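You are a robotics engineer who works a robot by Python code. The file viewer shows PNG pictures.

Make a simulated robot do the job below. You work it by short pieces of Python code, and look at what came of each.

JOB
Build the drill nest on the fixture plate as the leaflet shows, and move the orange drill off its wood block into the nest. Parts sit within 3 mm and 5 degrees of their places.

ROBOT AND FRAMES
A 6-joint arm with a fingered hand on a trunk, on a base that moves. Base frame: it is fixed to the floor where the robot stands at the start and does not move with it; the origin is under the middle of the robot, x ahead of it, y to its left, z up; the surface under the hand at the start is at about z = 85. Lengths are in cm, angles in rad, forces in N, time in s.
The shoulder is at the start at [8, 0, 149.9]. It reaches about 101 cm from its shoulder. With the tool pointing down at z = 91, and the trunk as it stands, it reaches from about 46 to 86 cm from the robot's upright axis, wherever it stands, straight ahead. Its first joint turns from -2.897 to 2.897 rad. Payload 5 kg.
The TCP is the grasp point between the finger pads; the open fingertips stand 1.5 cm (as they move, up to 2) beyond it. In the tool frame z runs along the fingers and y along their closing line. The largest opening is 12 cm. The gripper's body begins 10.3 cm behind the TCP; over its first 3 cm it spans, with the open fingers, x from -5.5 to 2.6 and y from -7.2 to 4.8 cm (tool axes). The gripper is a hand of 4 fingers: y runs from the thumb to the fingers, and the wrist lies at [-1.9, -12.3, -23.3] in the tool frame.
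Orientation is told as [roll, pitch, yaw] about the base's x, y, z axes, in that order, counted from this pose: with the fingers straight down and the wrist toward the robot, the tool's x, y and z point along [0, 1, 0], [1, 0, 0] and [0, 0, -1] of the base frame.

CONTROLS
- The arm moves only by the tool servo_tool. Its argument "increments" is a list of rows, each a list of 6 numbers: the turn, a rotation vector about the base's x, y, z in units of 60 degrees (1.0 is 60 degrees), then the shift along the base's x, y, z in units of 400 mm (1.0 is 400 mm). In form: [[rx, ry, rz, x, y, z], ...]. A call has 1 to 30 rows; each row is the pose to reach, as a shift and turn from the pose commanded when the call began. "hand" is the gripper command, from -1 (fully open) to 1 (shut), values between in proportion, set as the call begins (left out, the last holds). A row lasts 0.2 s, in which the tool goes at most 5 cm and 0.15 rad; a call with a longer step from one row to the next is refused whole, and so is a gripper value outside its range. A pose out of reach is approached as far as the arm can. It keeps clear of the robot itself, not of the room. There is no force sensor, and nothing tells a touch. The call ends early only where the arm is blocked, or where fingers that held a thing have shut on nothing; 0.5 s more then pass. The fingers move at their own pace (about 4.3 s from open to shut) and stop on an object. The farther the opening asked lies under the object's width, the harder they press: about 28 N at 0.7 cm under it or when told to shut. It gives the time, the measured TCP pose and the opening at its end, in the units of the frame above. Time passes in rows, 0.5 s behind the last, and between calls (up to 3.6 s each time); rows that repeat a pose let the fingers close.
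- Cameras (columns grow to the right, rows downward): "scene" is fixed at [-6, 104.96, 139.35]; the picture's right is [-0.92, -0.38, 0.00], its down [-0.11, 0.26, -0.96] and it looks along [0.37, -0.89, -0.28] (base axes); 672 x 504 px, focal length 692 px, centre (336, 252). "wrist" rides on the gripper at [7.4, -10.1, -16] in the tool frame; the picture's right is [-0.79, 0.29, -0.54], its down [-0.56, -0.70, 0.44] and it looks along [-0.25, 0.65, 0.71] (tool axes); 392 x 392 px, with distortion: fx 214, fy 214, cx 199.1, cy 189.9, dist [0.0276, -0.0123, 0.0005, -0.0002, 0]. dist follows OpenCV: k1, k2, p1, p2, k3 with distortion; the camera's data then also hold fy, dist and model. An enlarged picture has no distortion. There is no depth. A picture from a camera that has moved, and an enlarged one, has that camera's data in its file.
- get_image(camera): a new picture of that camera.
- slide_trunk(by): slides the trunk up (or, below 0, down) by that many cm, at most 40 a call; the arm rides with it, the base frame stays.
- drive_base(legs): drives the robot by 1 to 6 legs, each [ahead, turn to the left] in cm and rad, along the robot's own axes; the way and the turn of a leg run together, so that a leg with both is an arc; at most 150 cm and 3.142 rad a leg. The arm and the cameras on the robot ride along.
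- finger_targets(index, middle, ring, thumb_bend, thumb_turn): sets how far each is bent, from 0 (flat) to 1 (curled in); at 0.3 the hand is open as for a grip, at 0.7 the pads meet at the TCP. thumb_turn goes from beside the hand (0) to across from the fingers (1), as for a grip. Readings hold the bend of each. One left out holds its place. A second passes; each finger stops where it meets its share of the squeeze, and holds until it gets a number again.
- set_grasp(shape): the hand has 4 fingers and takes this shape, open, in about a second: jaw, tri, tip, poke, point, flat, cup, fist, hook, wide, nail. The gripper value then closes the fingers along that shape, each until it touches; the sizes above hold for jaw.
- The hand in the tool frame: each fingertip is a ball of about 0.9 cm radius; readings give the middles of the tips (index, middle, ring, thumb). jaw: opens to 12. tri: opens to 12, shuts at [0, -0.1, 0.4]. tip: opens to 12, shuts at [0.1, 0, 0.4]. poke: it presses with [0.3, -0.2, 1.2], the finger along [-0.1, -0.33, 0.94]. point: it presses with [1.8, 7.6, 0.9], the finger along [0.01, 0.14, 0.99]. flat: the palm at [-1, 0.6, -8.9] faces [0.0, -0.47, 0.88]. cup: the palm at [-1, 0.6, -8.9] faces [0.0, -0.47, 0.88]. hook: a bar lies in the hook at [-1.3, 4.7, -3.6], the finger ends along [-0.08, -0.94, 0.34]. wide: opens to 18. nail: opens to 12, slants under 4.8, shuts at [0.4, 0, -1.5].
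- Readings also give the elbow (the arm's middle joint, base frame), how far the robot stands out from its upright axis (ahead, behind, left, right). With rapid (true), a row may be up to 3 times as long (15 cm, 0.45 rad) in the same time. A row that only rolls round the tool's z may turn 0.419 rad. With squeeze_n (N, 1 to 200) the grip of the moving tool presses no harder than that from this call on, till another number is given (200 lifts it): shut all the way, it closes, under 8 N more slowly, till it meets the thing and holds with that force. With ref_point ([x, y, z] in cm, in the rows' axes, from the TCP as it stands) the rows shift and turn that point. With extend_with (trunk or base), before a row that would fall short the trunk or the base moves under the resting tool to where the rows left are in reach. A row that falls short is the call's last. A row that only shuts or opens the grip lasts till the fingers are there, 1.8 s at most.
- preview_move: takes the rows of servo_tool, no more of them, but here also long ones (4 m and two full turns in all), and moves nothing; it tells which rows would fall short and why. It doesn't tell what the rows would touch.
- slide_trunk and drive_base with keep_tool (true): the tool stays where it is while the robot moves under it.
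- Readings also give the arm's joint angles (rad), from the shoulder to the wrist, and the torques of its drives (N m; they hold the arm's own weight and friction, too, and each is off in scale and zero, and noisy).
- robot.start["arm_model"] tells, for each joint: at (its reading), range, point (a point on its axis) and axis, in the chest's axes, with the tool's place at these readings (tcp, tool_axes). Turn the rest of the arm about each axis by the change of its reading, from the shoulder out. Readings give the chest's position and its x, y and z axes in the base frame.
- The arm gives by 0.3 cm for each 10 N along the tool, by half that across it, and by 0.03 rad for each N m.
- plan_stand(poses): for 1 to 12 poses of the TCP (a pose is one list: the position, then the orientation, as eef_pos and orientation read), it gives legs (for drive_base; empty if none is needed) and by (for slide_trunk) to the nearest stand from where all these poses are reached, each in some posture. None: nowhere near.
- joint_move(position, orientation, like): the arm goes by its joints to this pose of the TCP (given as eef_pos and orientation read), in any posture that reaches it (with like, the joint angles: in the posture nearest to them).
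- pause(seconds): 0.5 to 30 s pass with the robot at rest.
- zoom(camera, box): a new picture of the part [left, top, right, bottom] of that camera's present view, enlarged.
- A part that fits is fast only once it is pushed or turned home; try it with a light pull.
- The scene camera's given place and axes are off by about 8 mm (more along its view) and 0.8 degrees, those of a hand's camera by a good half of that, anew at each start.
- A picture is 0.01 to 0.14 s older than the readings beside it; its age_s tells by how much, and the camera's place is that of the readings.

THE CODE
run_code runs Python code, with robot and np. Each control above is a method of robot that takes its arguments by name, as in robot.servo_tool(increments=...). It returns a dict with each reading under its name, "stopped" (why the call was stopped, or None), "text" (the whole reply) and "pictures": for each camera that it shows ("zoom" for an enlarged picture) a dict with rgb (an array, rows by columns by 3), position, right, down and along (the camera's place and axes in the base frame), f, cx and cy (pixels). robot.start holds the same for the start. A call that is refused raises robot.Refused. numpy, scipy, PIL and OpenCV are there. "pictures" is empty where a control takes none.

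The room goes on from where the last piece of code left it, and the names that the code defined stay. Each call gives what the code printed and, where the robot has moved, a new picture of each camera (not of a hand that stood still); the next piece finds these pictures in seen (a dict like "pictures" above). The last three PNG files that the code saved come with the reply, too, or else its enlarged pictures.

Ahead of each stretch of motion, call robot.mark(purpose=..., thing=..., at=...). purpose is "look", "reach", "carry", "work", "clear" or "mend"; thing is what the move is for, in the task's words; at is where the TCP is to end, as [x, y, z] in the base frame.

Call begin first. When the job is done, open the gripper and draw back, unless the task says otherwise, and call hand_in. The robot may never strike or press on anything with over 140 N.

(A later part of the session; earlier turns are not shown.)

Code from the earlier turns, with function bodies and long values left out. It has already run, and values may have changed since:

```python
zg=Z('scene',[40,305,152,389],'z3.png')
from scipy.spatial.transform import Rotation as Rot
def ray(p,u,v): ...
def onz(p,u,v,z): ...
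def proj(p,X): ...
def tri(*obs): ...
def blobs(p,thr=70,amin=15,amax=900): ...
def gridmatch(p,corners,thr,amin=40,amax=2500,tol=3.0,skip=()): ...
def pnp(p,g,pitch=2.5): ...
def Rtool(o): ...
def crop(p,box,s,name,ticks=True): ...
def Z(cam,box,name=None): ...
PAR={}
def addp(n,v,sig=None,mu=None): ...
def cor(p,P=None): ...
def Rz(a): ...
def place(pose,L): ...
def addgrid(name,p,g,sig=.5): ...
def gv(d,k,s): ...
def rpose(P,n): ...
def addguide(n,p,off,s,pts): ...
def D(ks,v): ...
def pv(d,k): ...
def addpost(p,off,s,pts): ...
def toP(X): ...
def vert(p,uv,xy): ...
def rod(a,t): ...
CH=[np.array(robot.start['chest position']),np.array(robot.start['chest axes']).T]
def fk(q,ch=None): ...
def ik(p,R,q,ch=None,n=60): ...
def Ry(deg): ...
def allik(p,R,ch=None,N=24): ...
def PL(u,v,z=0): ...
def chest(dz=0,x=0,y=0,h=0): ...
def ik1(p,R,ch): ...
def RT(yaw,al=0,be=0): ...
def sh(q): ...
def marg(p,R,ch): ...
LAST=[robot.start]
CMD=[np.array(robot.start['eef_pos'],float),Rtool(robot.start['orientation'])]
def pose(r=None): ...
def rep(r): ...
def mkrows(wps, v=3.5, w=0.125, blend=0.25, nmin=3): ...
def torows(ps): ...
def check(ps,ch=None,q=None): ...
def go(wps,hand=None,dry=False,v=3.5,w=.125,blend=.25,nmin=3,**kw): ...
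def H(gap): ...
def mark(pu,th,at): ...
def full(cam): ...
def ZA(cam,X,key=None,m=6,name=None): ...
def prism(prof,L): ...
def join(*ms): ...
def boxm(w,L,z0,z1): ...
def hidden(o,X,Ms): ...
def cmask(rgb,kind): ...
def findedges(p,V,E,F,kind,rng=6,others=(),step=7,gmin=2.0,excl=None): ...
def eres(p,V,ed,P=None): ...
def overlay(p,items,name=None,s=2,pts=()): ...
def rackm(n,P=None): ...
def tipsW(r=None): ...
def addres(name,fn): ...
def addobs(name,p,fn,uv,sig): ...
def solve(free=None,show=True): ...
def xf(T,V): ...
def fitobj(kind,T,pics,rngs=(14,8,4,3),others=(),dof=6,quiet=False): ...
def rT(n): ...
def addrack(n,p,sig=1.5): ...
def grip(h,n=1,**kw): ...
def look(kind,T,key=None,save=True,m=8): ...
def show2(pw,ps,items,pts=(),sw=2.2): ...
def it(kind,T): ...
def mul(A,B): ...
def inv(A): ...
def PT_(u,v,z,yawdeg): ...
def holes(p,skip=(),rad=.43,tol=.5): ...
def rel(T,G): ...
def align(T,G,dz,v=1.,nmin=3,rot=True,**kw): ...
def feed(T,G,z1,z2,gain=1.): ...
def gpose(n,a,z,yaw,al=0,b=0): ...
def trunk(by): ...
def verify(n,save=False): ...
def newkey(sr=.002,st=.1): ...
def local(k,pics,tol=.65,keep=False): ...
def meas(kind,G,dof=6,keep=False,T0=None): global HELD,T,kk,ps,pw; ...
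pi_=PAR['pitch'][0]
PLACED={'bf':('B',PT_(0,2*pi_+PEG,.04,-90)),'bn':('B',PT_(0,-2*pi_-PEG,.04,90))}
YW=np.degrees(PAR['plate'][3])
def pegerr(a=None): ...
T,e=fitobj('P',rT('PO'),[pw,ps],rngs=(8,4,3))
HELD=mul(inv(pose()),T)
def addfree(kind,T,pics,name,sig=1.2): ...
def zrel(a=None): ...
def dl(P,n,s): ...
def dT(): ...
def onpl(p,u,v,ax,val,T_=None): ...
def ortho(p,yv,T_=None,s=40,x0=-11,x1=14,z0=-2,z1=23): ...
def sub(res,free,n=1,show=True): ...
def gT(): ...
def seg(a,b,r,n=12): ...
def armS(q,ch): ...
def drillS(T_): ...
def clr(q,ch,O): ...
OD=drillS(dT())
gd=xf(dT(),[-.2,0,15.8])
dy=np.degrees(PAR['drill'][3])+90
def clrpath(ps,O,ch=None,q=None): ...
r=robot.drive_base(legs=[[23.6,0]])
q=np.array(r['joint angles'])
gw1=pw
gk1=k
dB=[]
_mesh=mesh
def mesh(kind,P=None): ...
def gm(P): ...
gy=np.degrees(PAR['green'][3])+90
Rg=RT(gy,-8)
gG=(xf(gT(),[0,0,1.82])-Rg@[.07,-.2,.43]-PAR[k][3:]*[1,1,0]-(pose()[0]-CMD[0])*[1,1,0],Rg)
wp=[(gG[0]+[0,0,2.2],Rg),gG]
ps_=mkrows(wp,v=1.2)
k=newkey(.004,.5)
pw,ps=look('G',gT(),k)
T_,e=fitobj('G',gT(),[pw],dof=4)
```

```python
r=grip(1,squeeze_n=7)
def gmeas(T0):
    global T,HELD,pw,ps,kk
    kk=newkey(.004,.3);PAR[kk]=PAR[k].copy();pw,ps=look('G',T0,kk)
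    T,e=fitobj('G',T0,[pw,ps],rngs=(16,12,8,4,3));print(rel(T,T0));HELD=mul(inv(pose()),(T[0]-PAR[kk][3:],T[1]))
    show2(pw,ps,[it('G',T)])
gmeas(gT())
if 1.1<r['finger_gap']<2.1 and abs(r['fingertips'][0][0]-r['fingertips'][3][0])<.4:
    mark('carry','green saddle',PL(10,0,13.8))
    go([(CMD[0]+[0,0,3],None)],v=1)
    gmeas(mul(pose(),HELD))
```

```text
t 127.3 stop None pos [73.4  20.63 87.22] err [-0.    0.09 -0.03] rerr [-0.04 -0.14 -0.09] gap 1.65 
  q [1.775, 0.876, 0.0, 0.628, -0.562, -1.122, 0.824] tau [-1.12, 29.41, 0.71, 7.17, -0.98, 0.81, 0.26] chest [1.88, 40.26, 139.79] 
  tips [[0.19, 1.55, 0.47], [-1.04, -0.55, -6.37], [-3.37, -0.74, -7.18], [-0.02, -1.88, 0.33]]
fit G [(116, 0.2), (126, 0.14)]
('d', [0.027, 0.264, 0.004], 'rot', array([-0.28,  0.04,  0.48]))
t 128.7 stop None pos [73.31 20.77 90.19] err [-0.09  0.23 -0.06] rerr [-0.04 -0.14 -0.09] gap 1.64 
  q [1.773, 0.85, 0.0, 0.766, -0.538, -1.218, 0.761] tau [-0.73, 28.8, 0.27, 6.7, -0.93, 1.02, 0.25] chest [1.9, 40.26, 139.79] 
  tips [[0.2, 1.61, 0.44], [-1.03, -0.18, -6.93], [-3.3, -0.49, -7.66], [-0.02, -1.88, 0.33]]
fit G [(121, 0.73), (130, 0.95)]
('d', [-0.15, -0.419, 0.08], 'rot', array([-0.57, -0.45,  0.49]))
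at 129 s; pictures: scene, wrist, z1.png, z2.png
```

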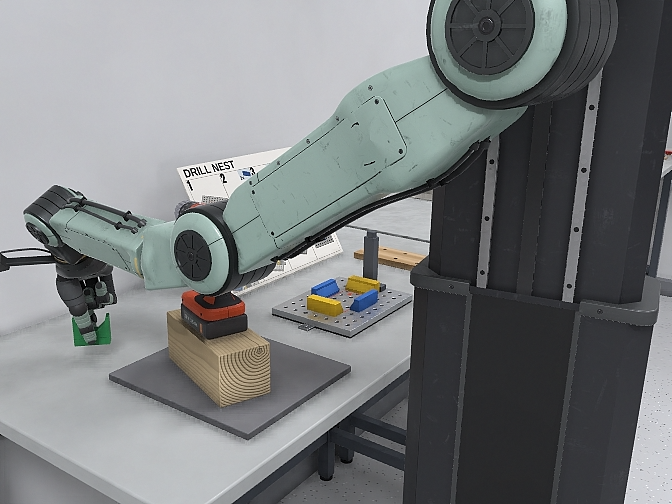

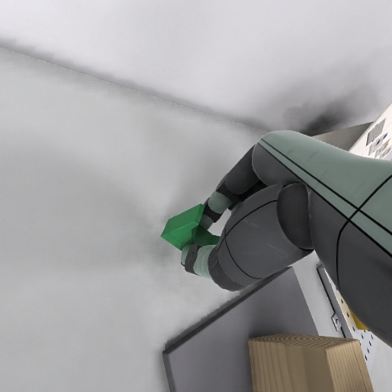

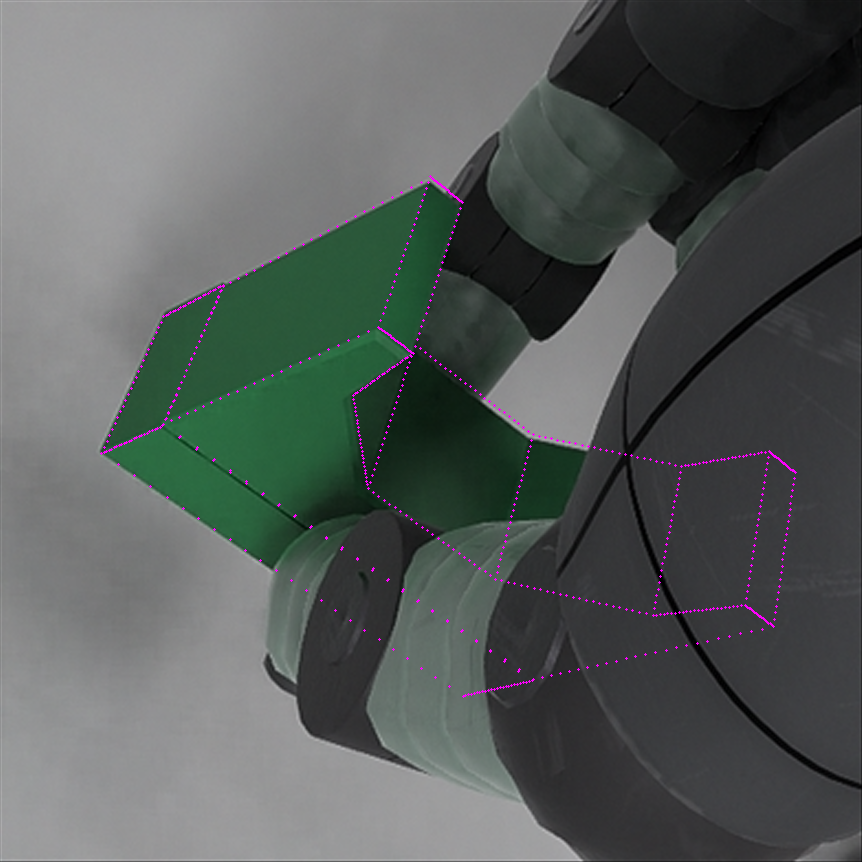

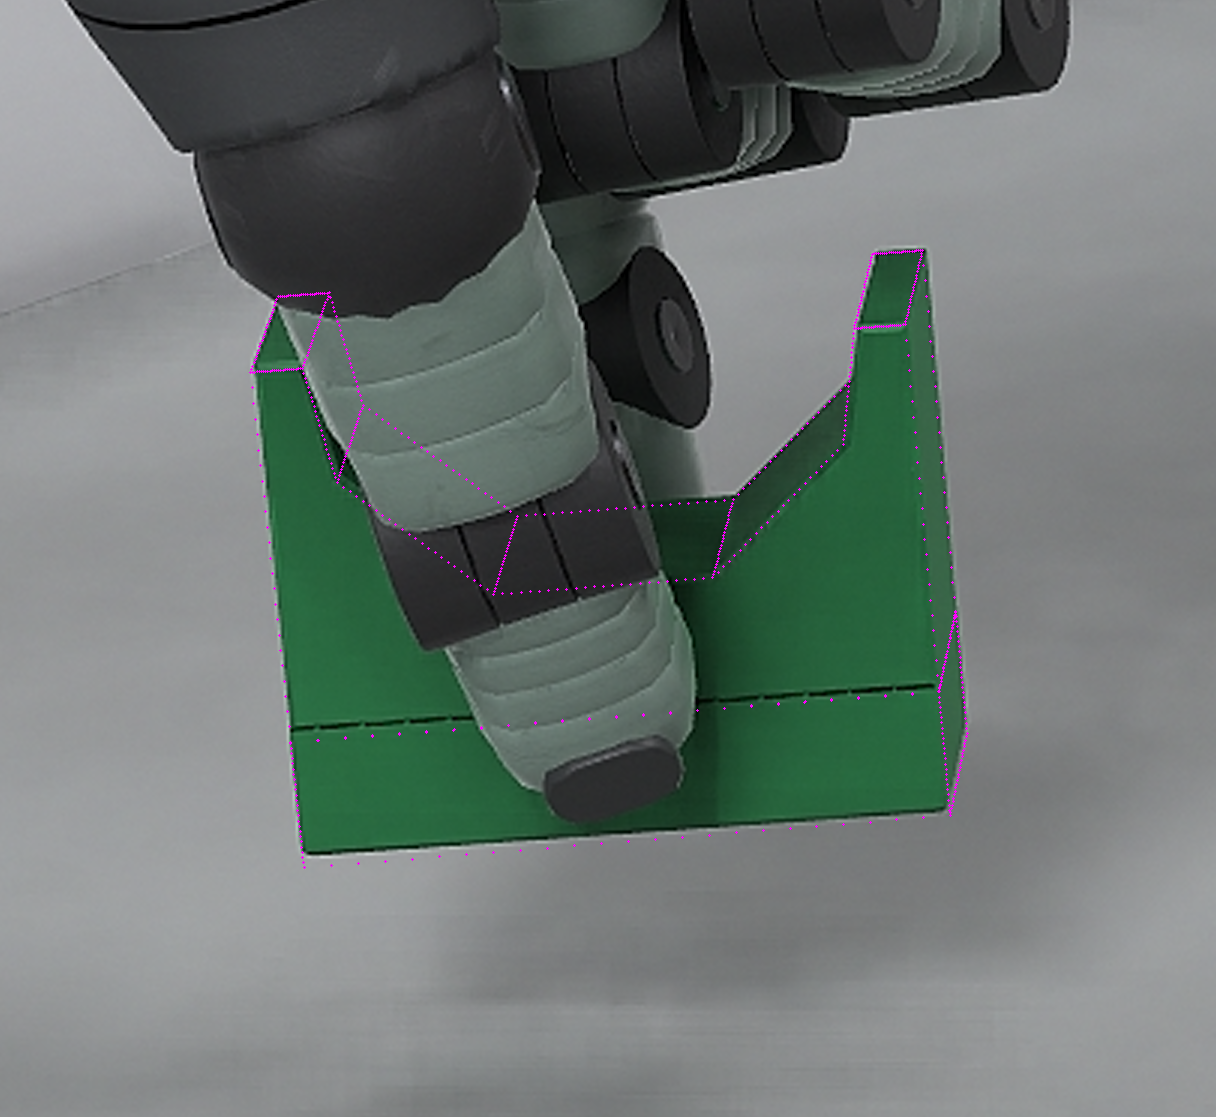

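```python
trunk(16)
r=robot.drive_base(legs=[[-30,0]]);LAST[0]=r;CMD[0],CMD[1]=pose();rep(r);print(r['robot x, y, heading'])
TP=PLACED['po'][1]
G=mul(TP,(np.array([0,0,PAR['dP'][5]]),Rz(-np.pi/2)))
tg=mul((G[0]+[0,0,2.4],G[1]),inv(HELD));print(tg[0],np.degrees(Rot.from_matrix(tg[1]@CMD[1].T).as_rotvec()))
wp=[(tg[0]+[0,0,2.2],tg[1]),tg]
ps_=mkrows(wp,blend=.7);check(ps_);print(clrpath(ps_,OD))
```

```text
t 131.1 stop None pos [ 73.31  20.75 106.21] err [-0.09  0.21 -0.04] rerr [-0.04 -0.14 -0.09] gap 1.64 
  q [1.775, 0.852, 0.0, 0.759, -0.538, -1.215, 0.763] tau [-1.46, 28.56, 0.51, 8.04, -0.88, 0.96, 0.22] chest [1.87, 40.15, 155.8] 
  tips [[0.2, 1.61, 0.44], [-1.03, -0.18, -6.93], [-3.3, -0.49, -7.66], [-0.02, -1.88, 0.33]]
t 133.5 stop None pos [ 71.91  -9.39 106.18] err [0. 0. 0.] rerr [0. 0. 0.] gap 1.64 
  q [1.773, 0.852, 0.0, 0.761, -0.538, -1.216, 0.763] tau [-0.84, 28.07, -0.61, 7.48, -1.11, 0.89, 0.26] chest [0.46, 10.3, 155.7] 
  tips [[0.2, 1.61, 0.44], [-1.03, -0.18, -6.93], [-3.3, -0.49, -7.66], [-0.02, -1.88, 0.33]]
[0.21, 10.29, 1.522]
[ 41.11 -29.17 102.77] [ -0.96  -0.59 -47.55]
rows 14 bad [] qmin [ 1.78  0.49  0.81 -0.65 -1.63  0.76] qmax [ 2.19  0.83  1.36 -0.54 -1.24  1.  ]
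{'up': 15.3, 'el': 14.6, 'fa': 12.1, 'wr': 15.8, 'hand': 17.7, 'cam': 15.7}
at 133 s; pictures: scene, wrist
```

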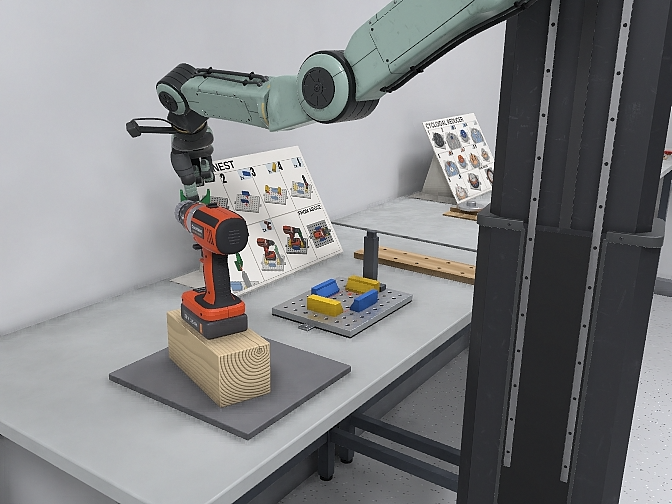

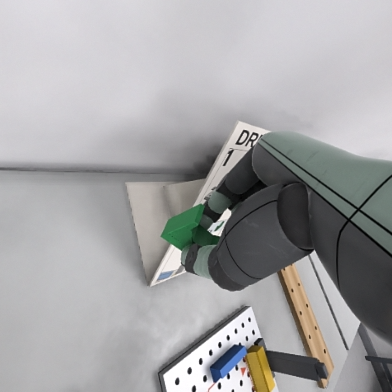

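```python
go(wp,blend=.7,v=3)
def smeas(fitpost=True):
    global T,HELD,pw,ps,kk,TP,G
    T=mul(pose(),HELD);kk=k=newkey(.004,.3)
    Vt=np.vstack([it('G',T)[0],it('P',TP)[0][16:]-[0,0,1]]);pw=ZA('wrist',Vt,k,8)
    Va=np.vstack([it('G',T)[0],it('P',TP)[0]]);ps=ZA('scene',Vt);ps2=ZA('scene',it('P',TP)[0]);pw2=ZA('wrist',Va,k)
    p2=ZA('wrist',[PL(a,b) for a in(-5,11) for b in(0,9)],k);p3=ZA('wrist',[PL(a,b) for a in(-5,11) for b in(-9,0)],k)
    local(k,[pw2,p2,p3])
    T=(T[0]+PAR[k][3:],T[1])
    T,e=fitobj('G',T,[pw,ps],rngs=(16,12,8,4,3,3));HELD=mul(inv(pose()),(T[0]-PAR[k][3:],T[1]))
    oth=[(it(*PLACED[m])[0],it(*PLACED[m])[2]) for m in PLACED if m not in('po','g')]+[(it('G',T)[0],it('G',T)[2])]
    if fitpost:
        TP,e=fitobj('P',TP,[pw2,ps2],rngs=(6,4,3,3),others=oth);print('post',rel(TP,PT_(4*pi_,0,0,0)))
    G=mul(TP,(np.array([0,0,PAR['dP'][5]]),Rz(-np.pi/2)))
    print('saddle',rel(T,G),'key',PAR[k][3:])
    show2(pw,ps,[it('G',T),it('P',TP)])
smeas()
```

```text
t 136.7 stop None pos [ 41.07 -29.33 103.84] err [-0.04 -0.16  1.07] rerr [ 0.06  0.03 -0.29] gap 1.64 
  q [2.194, 0.497, 0.0, 1.335, -0.649, -1.609, 0.988] tau [-1.26, 22.55, 0.5, 6.9, -1.26, 0.74, 0.18] chest [0.53, 10.1, 155.92] 
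  tips [[0.2, 1.61, 0.44], [-1.03, -0.18, -6.93], [-3.3, -0.49, -7.66], [-0.02, -1.88, 0.33]]
holes 4 mean [0.138, -0.05, 0.825, 0.855] sd [0.007, 0.008, 0.008, 0.009]
holes 22 mean [0.114, -0.004, 0.818, 0.836] sd [0.021, 0.027, 0.011, 0.011]
holes 21 mean [0.116, -0.012, 0.823, 0.842] sd [0.023, 0.028, 0.008, 0.009]
holes 4 mean [-0.003, -0.008, 0.819, 0.853] sd [0.002, 0.003, 0.007, 0.011]
holes 22 mean [-0.0, 0.004, 0.815, 0.832] sd [0.003, 0.005, 0.012, 0.011]
holes 21 mean [0.0, -0.002, 0.82, 0.838] sd [0.003, 0.004, 0.008, 0.008]
fit G [(109, 0.56), (100, 0.24)]
fit P [(105, 0.43), (102, 0.31)]
post ('d', [-0.048, 0.02, 0.044], 'rot', array([-0.02,  0.17,  0.02]))
saddle ('d', [-0.142, 0.249, 3.401], 'rot', array([ 1.19,  0.39, -0.12])) key [-0.03  0.1  -0.17]
at 137 s; pictures: scene, wrist, z1.png, z2.png
```

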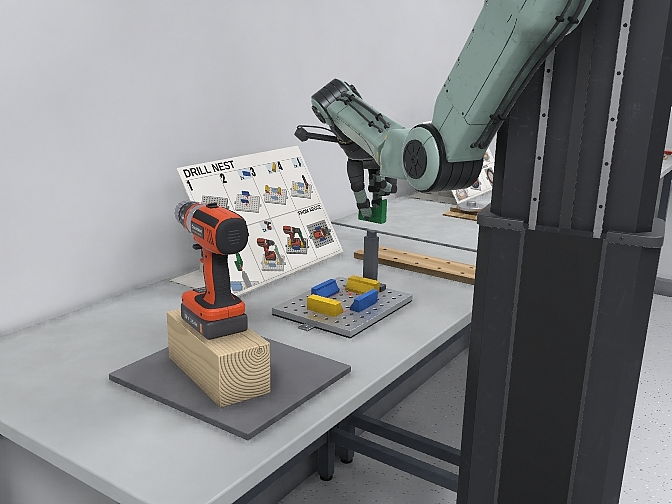

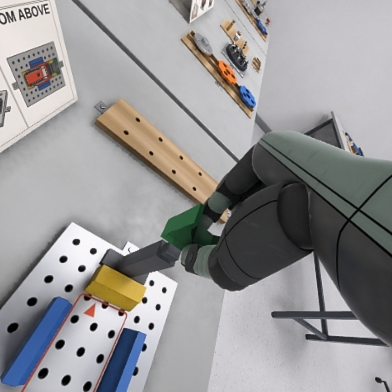

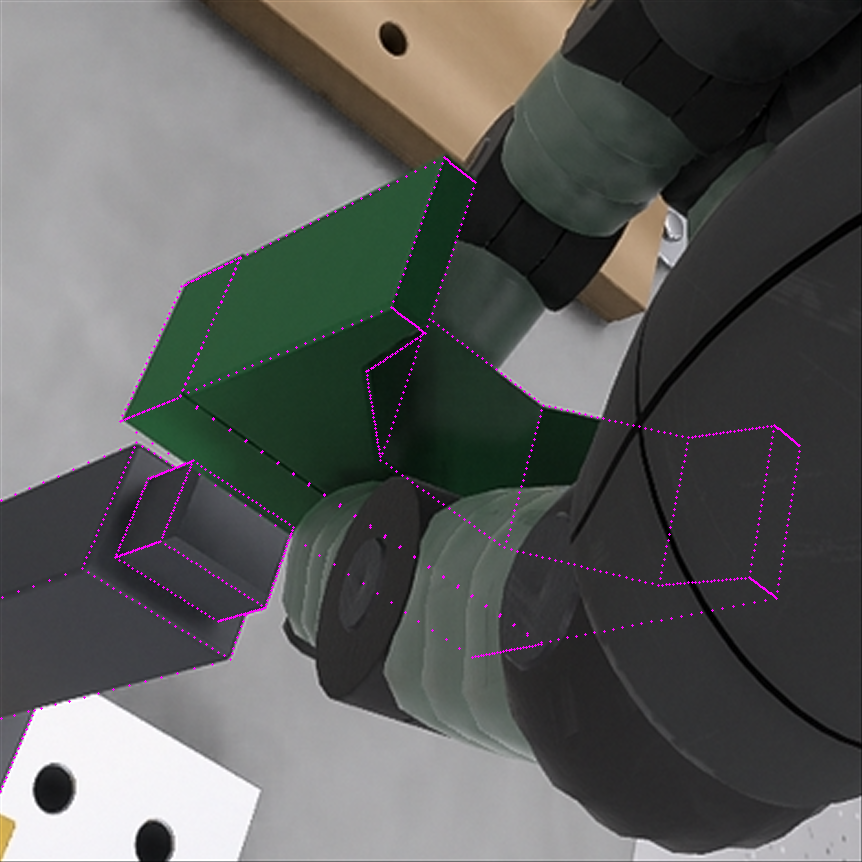

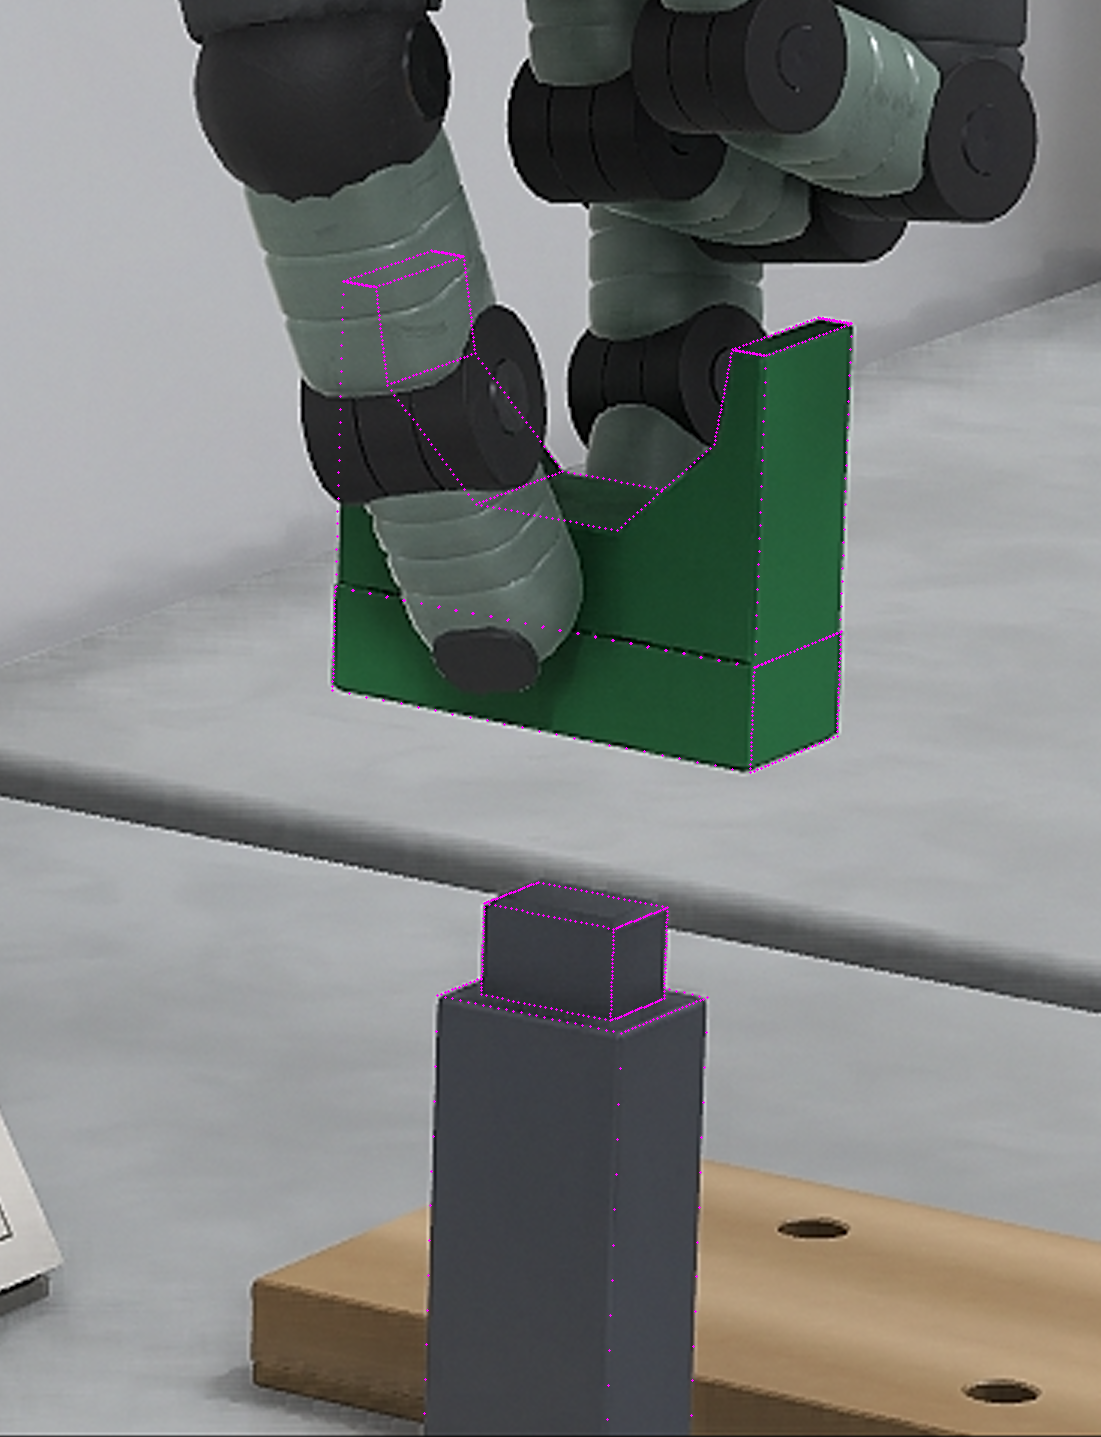

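```python
print(LAST[0]['text'])
print(robot.preview_move(increments=[[0]*6])['text']);print(tipsW())
print(robot.preview_move(increments=[[0,0,0,0,0,-2/40],[0,0,0,0,0,-4/40]])['text'])
```

```text
clock: 136.7
eef_pos: [41.07, -29.33, 103.84]
orientation: [-0.133, -0.021, -1.806]
finger_gap: 1.64
shape: tip
bend: [0.65, 1.0, 1.0, 0.64, 1.0]
fingertips: [[0.2, 1.61, 0.44], [-1.03, -0.18, -6.93], [-3.3, -0.49, -7.66], [-0.02, -1.88, 0.33]]
joint angles: [2.194, 0.497, 0.0, 1.335, -0.649, -1.609, 0.988]
joint torques: [-1.26, 22.55, 0.5, 6.9, -1.26, 0.74, 0.18]
elbow: [18.63, 3.58, 121.62]
out of reach, approached as far as the arm can: row 15 (row 15: the arm would meet the robot's body; short by 0.9 cm and 0.0 rad)
joints allow a turn about the tool's z of: [0.873, 0.0]
trunk travel left (down, up): [-83.8, 0.2]
robot x, y, heading: [0.21, 10.29, 1.522]
stands out: [29.6, 42.6, 33.8, 56.1]
chest position: [0.53, 10.1, 155.92]
chest axes: [[0.0487, 0.9988, -0.0001], [-0.9988, 0.0487, 0.0005], [0.0005, 0.0001, 1.0]]
every row is in reach
fingertips at the last pose, as now bent (base frame): [[40.9, -30.9, 103.2], [41.0, -28.9, 110.7], [39.1, -28.1, 111.7], [41.5, -27.4, 103.3]]
[[ 40.83 -30.94 103.41]
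 [ 41.05 -28.99 110.84]
 [ 39.03 -28.16 111.86]
 [ 41.44 -27.49 103.48]]
every row is in reach
fingertips at the last pose, as now bent (base frame): [[40.9, -30.9, 99.2], [41.0, -28.9, 106.7], [39.1, -28.1, 107.7], [41.5, -27.4, 99.3]]
at 137 s; pictures: scene, wrist
```

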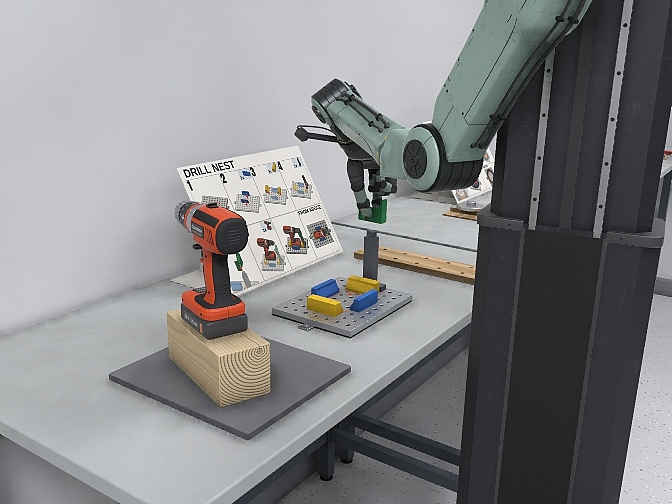

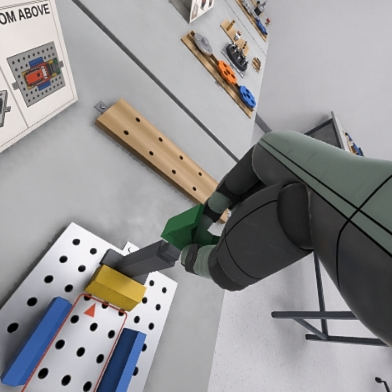

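```python
ch=chest(6,-4.4,1.8,1.522-.9)
print([sh(ik1(pose()[0]+[0,0,z],pose()[1],ch)) for z in (0,-3.5)])
for al in (0,-8): print([sh(ik1(gd+[0,0,z],RT(dy,al),ch)) for z in (0,3,7)],[sh(ik1(PL(0,0,z),RT(YW+90,al),ch)) for z in (15.4,24)])
_rep=rep
def rep(r):
    _rep(r)
    for l in r['text'].split('\n'):
        if 'out of reach' in l or 'block' in l: print('!!!',l)
    return r
r=robot.drive_base(legs=[[-10,-.9]],keep_tool=True);LAST[0]=r;CMD[0],CMD[1]=pose();rep(r);print(r['robot x, y, heading'])
smeas()
```

```text
[[1.13, 0.31, 1.63, -0.7, -1.8, 1.05], [1.13, 0.29, 1.56, -0.68, -1.72, 1.11]]
[[0.6, 0.22, 1.96, 0.53, -1.76, -0.76], [0.6, 0.26, 2.01, 0.54, -1.83, -0.72], [0.6, 0.32, 2.06, 0.56, -1.92, -0.65]] [[1.35, 0.03, 1.95, 0.3, -1.4, -0.47], [1.35, 0.12, 2.11, 0.3, -1.65, -0.4]]
[[0.56, 0.17, 2.04, 0.43, -1.68, -0.81], [0.56, 0.21, 2.09, 0.44, -1.76, -0.77], [0.56, 0.27, 2.14, 0.45, -1.87, -0.72]] [[1.27, -0.0, 1.99, 0.16, -1.34, -0.47], [1.27, 0.09, 2.16, 0.15, -1.6, -0.43]]
t 145.0 stop None pos [ 40.8  -29.69 103.75] err [0. 0. 0.] rerr [0. 0. 0.] gap 1.64 
  q [1.122, 0.3, 0.0, 1.644, -0.696, -1.796, 1.044] tau [-2.27, 18.87, 0.66, 6.59, -1.28, 0.77, 0.27] chest [-4.24, 1.85, 155.87] 
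  tips [[0.2, 1.61, 0.44], [-1.03, -0.18, -6.93], [-3.3, -0.49, -7.66], [-0.02, -1.88, 0.33]]
[-4.27, 1.48, 0.611]
holes 4 mean [0.166, 0.012, 0.814, 0.842] sd [0.002, 0.002, 0.003, 0.006]
holes 20 mean [0.17, 0.022, 0.816, 0.837] sd [0.004, 0.005, 0.008, 0.008]
holes 20 mean [0.165, 0.016, 0.816, 0.839] sd [0.003, 0.005, 0.008, 0.009]
holes 4 mean [-0.001, -0.006, 0.816, 0.843] sd [0.002, 0.003, 0.005, 0.007]
holes 20 mean [0.003, 0.004, 0.818, 0.836] sd [0.003, 0.004, 0.009, 0.008]
holes 20 mean [-0.002, -0.002, 0.818, 0.837] sd [0.003, 0.004, 0.009, 0.008]
fit G [(108, 0.3), (99, 0.22)]
fit P [(112, 0.5), (108, 0.34)]
post ('d', [-0.053, 0.018, 0.043], 'rot', array([-0.02,  0.17, -0.16]))
saddle ('d', [0.057, 0.525, 3.423], 'rot', array([ 0.98,  0.43, -1.17])) key [0.03 0.16 0.  ]
at 145 s; pictures: scene, wrist, z1.png, z2.png
```

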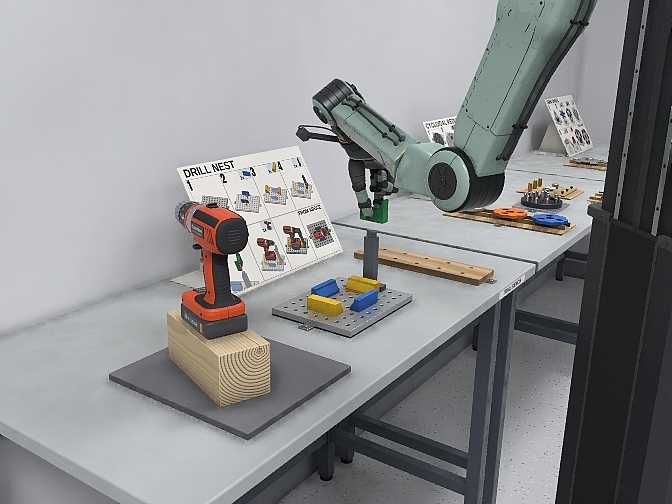

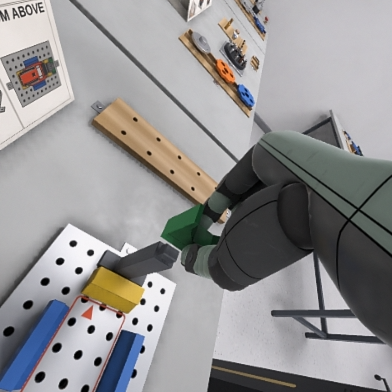

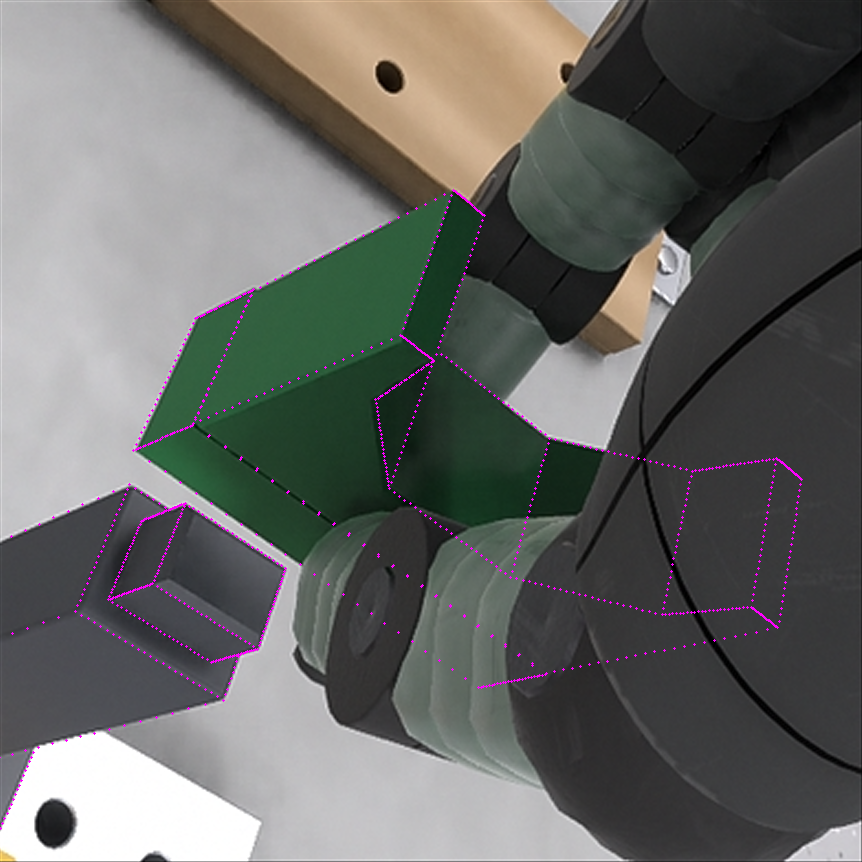

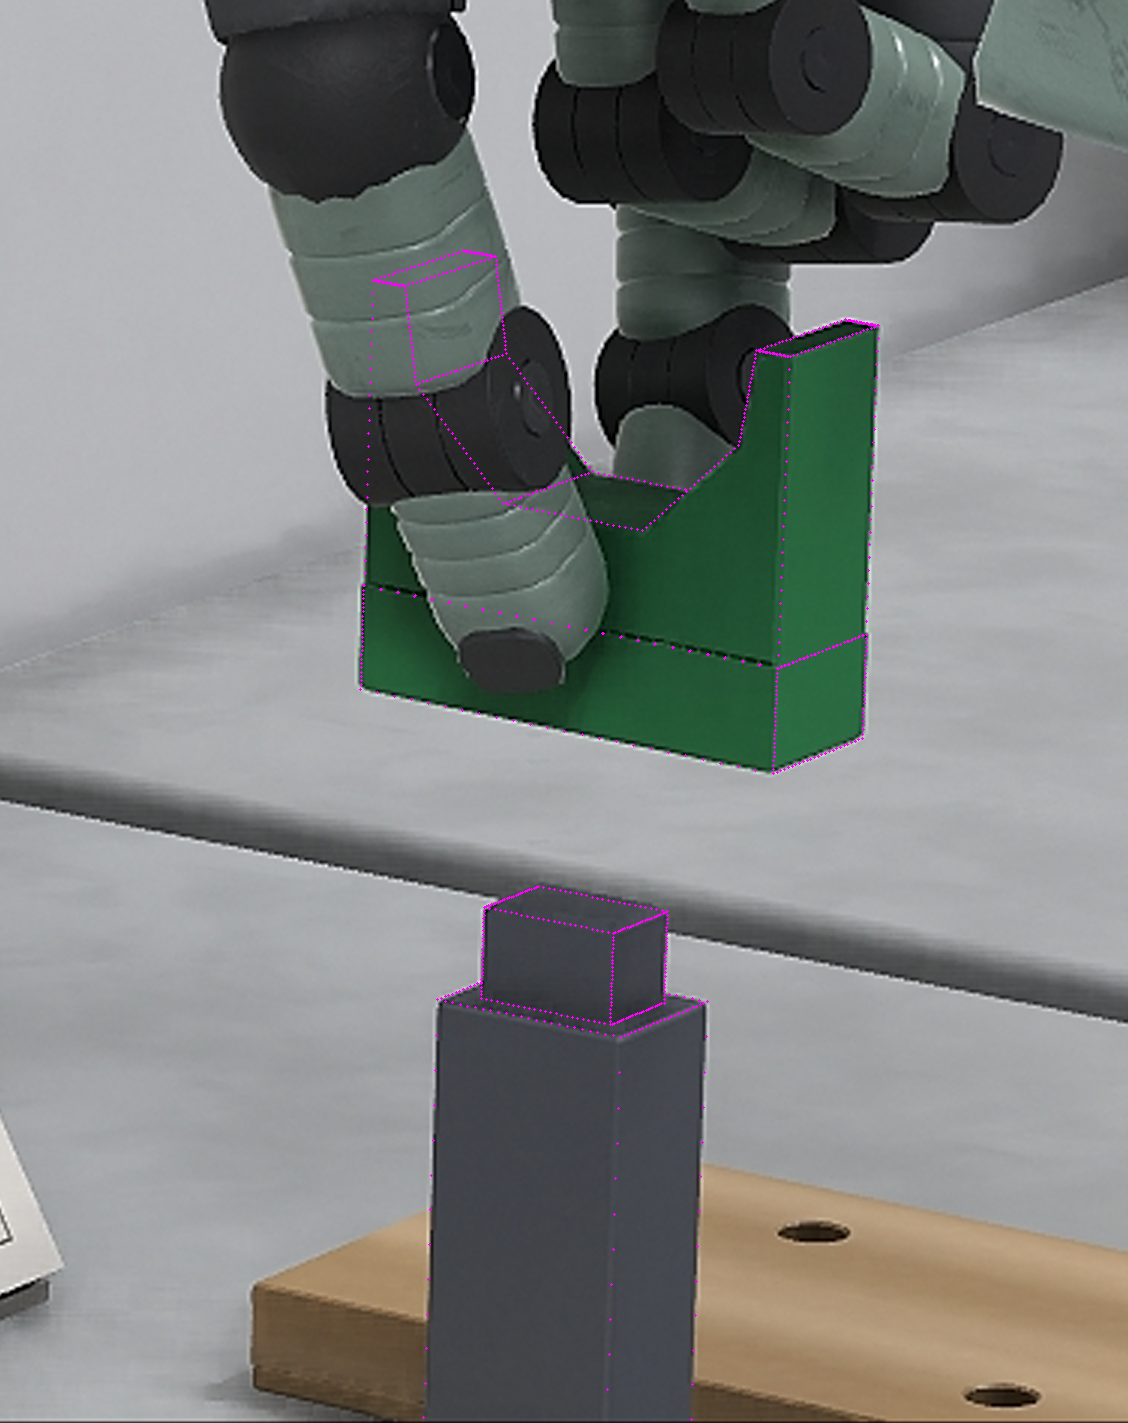

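```python
align(T,G,1.45,v=.9)
smeas()
```

```text
t 146.2 stop None pos [ 40.85 -29.05 101.79] err [-0.13  0.17  0.01] rerr [ 0.04  0.42 -0.21] gap 1.64 
  q [1.119, 0.29, 0.0, 1.604, -0.677, -1.763, 1.058] tau [-0.59, 17.17, 0.63, 7.44, -1.27, 0.67, 0.19] chest [-4.24, 1.85, 155.87] 
  tips [[0.2, 1.61, 0.44], [-1.03, -0.18, -6.93], [-3.3, -0.49, -7.66], [-0.02, -1.88, 0.33]]
holes 4 mean [0.199, -0.183, 0.812, 0.853] sd [0.006, 0.005, 0.012, 0.005]
holes 22 mean [0.184, -0.138, 0.812, 0.834] sd [0.019, 0.023, 0.012, 0.01]
holes 21 mean [0.184, -0.141, 0.818, 0.84] sd [0.018, 0.023, 0.01, 0.009]
holes 4 mean [-0.003, -0.009, 0.808, 0.847] sd [0.002, 0.007, 0.007, 0.007]
holes 22 mean [0.001, 0.002, 0.811, 0.832] sd [0.004, 0.005, 0.012, 0.011]
holes 21 mean [-0.0, 0.0, 0.817, 0.837] sd [0.003, 0.006, 0.01, 0.009]
fit G [(114, 0.38), (98, 0.26)]
fit P [(83, 0.53), (101, 0.34)]
post ('d', [-0.05, 0.023, 0.033], 'rot', array([0.02, 0.16, 0.15]))
saddle ('d', [0.033, 0.006, 1.402], 'rot', array([ 0.16, -0.27, -0.84])) key [ 0.13  0.12 -0.14]
at 146 s; pictures: scene, wrist, z1.png, z2.png
```

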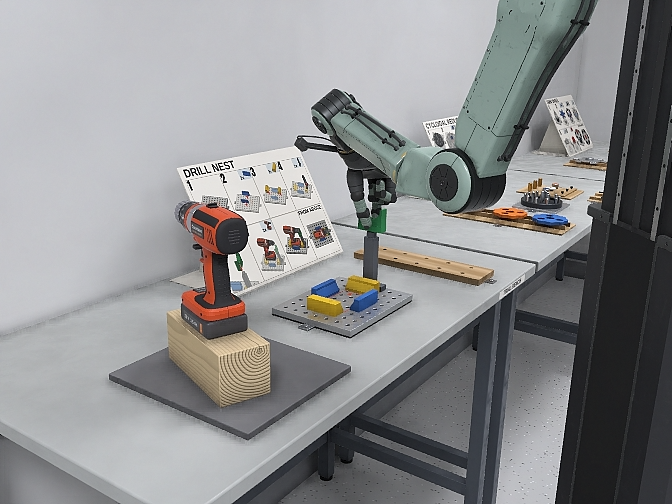

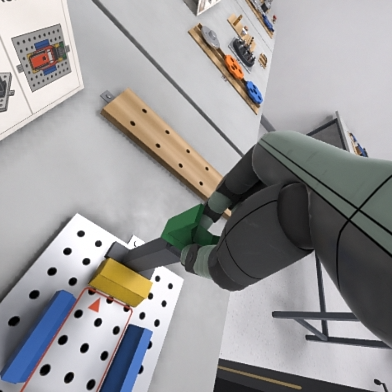

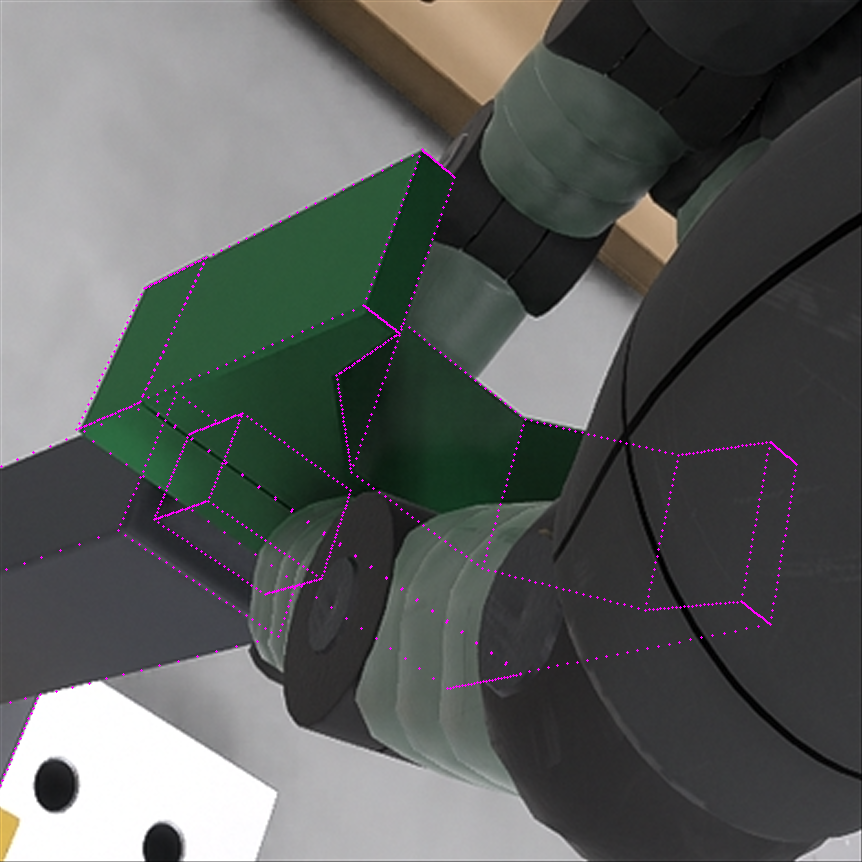

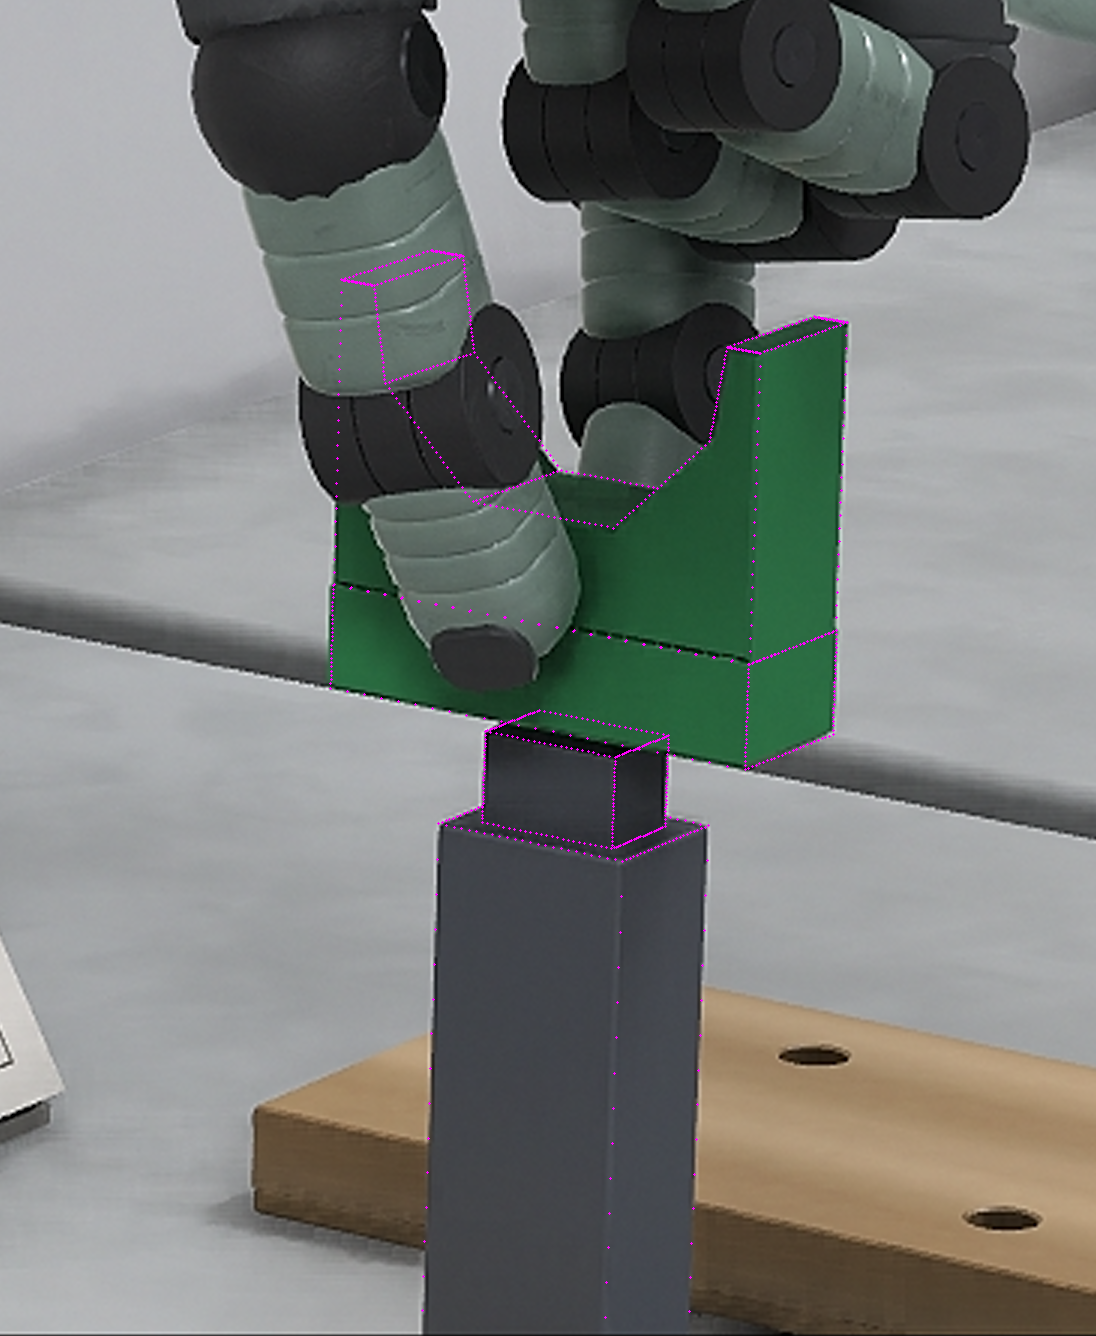

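```python
go([(CMD[0]+G[1]@[-.03,0,0]+[0,0,-.55],Rz(np.radians(.6))@CMD[1])],v=.25)
smeas()
z=mul(inv(G),T)[0][2]
if z<.98:
    mark('work','press green saddle home',CMD[0]-[0,0,z])
    go([(CMD[0]+[0,0,-z-.25],None)],v=.35)
    smeas()
```

```text
t 147.5 stop None pos [ 41.02 -29.09 101.42] err [0.01 0.13 0.19] rerr [-0.05  0.32 -0.29] gap 1.64 
  q [1.117, 0.288, 0.0, 1.593, -0.675, -1.749, 1.061] tau [-1.4, 17.52, 0.62, 6.76, -1.24, 0.64, 0.23] chest [-4.26, 1.86, 155.87] 
  tips [[0.2, 1.61, 0.44], [-1.03, -0.18, -6.93], [-3.3, -0.49, -7.66], [-0.02, -1.88, 0.33]]
holes 4 mean [0.046, -0.061, 0.804, 0.844] sd [0.002, 0.012, 0.005, 0.003]
holes 22 mean [0.051, -0.05, 0.808, 0.832] sd [0.005, 0.007, 0.015, 0.01]
holes 21 mean [0.047, -0.05, 0.813, 0.837] sd [0.004, 0.007, 0.012, 0.009]
holes 4 mean [-0.003, -0.011, 0.805, 0.846] sd [0.001, 0.012, 0.006, 0.002]
holes 22 mean [0.002, 0.002, 0.809, 0.833] sd [0.003, 0.007, 0.016, 0.011]
holes 21 mean [-0.002, 0.002, 0.814, 0.837] sd [0.003, 0.007, 0.013, 0.008]
fit G [(120, 0.42), (99, 0.33)]
fit P [(73, 0.49), (89, 0.34)]
post ('d', [-0.042, 0.025, 0.035], 'rot', array([ 0.01,  0.04, -0.01]))
saddle ('d', [-0.001, -0.038, 1.001], 'rot', array([ 0.22, -2.46, -0.35])) key [0.05 0.04 0.02]
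at 148 s; pictures: scene, wrist, z1.png, z2.png
```

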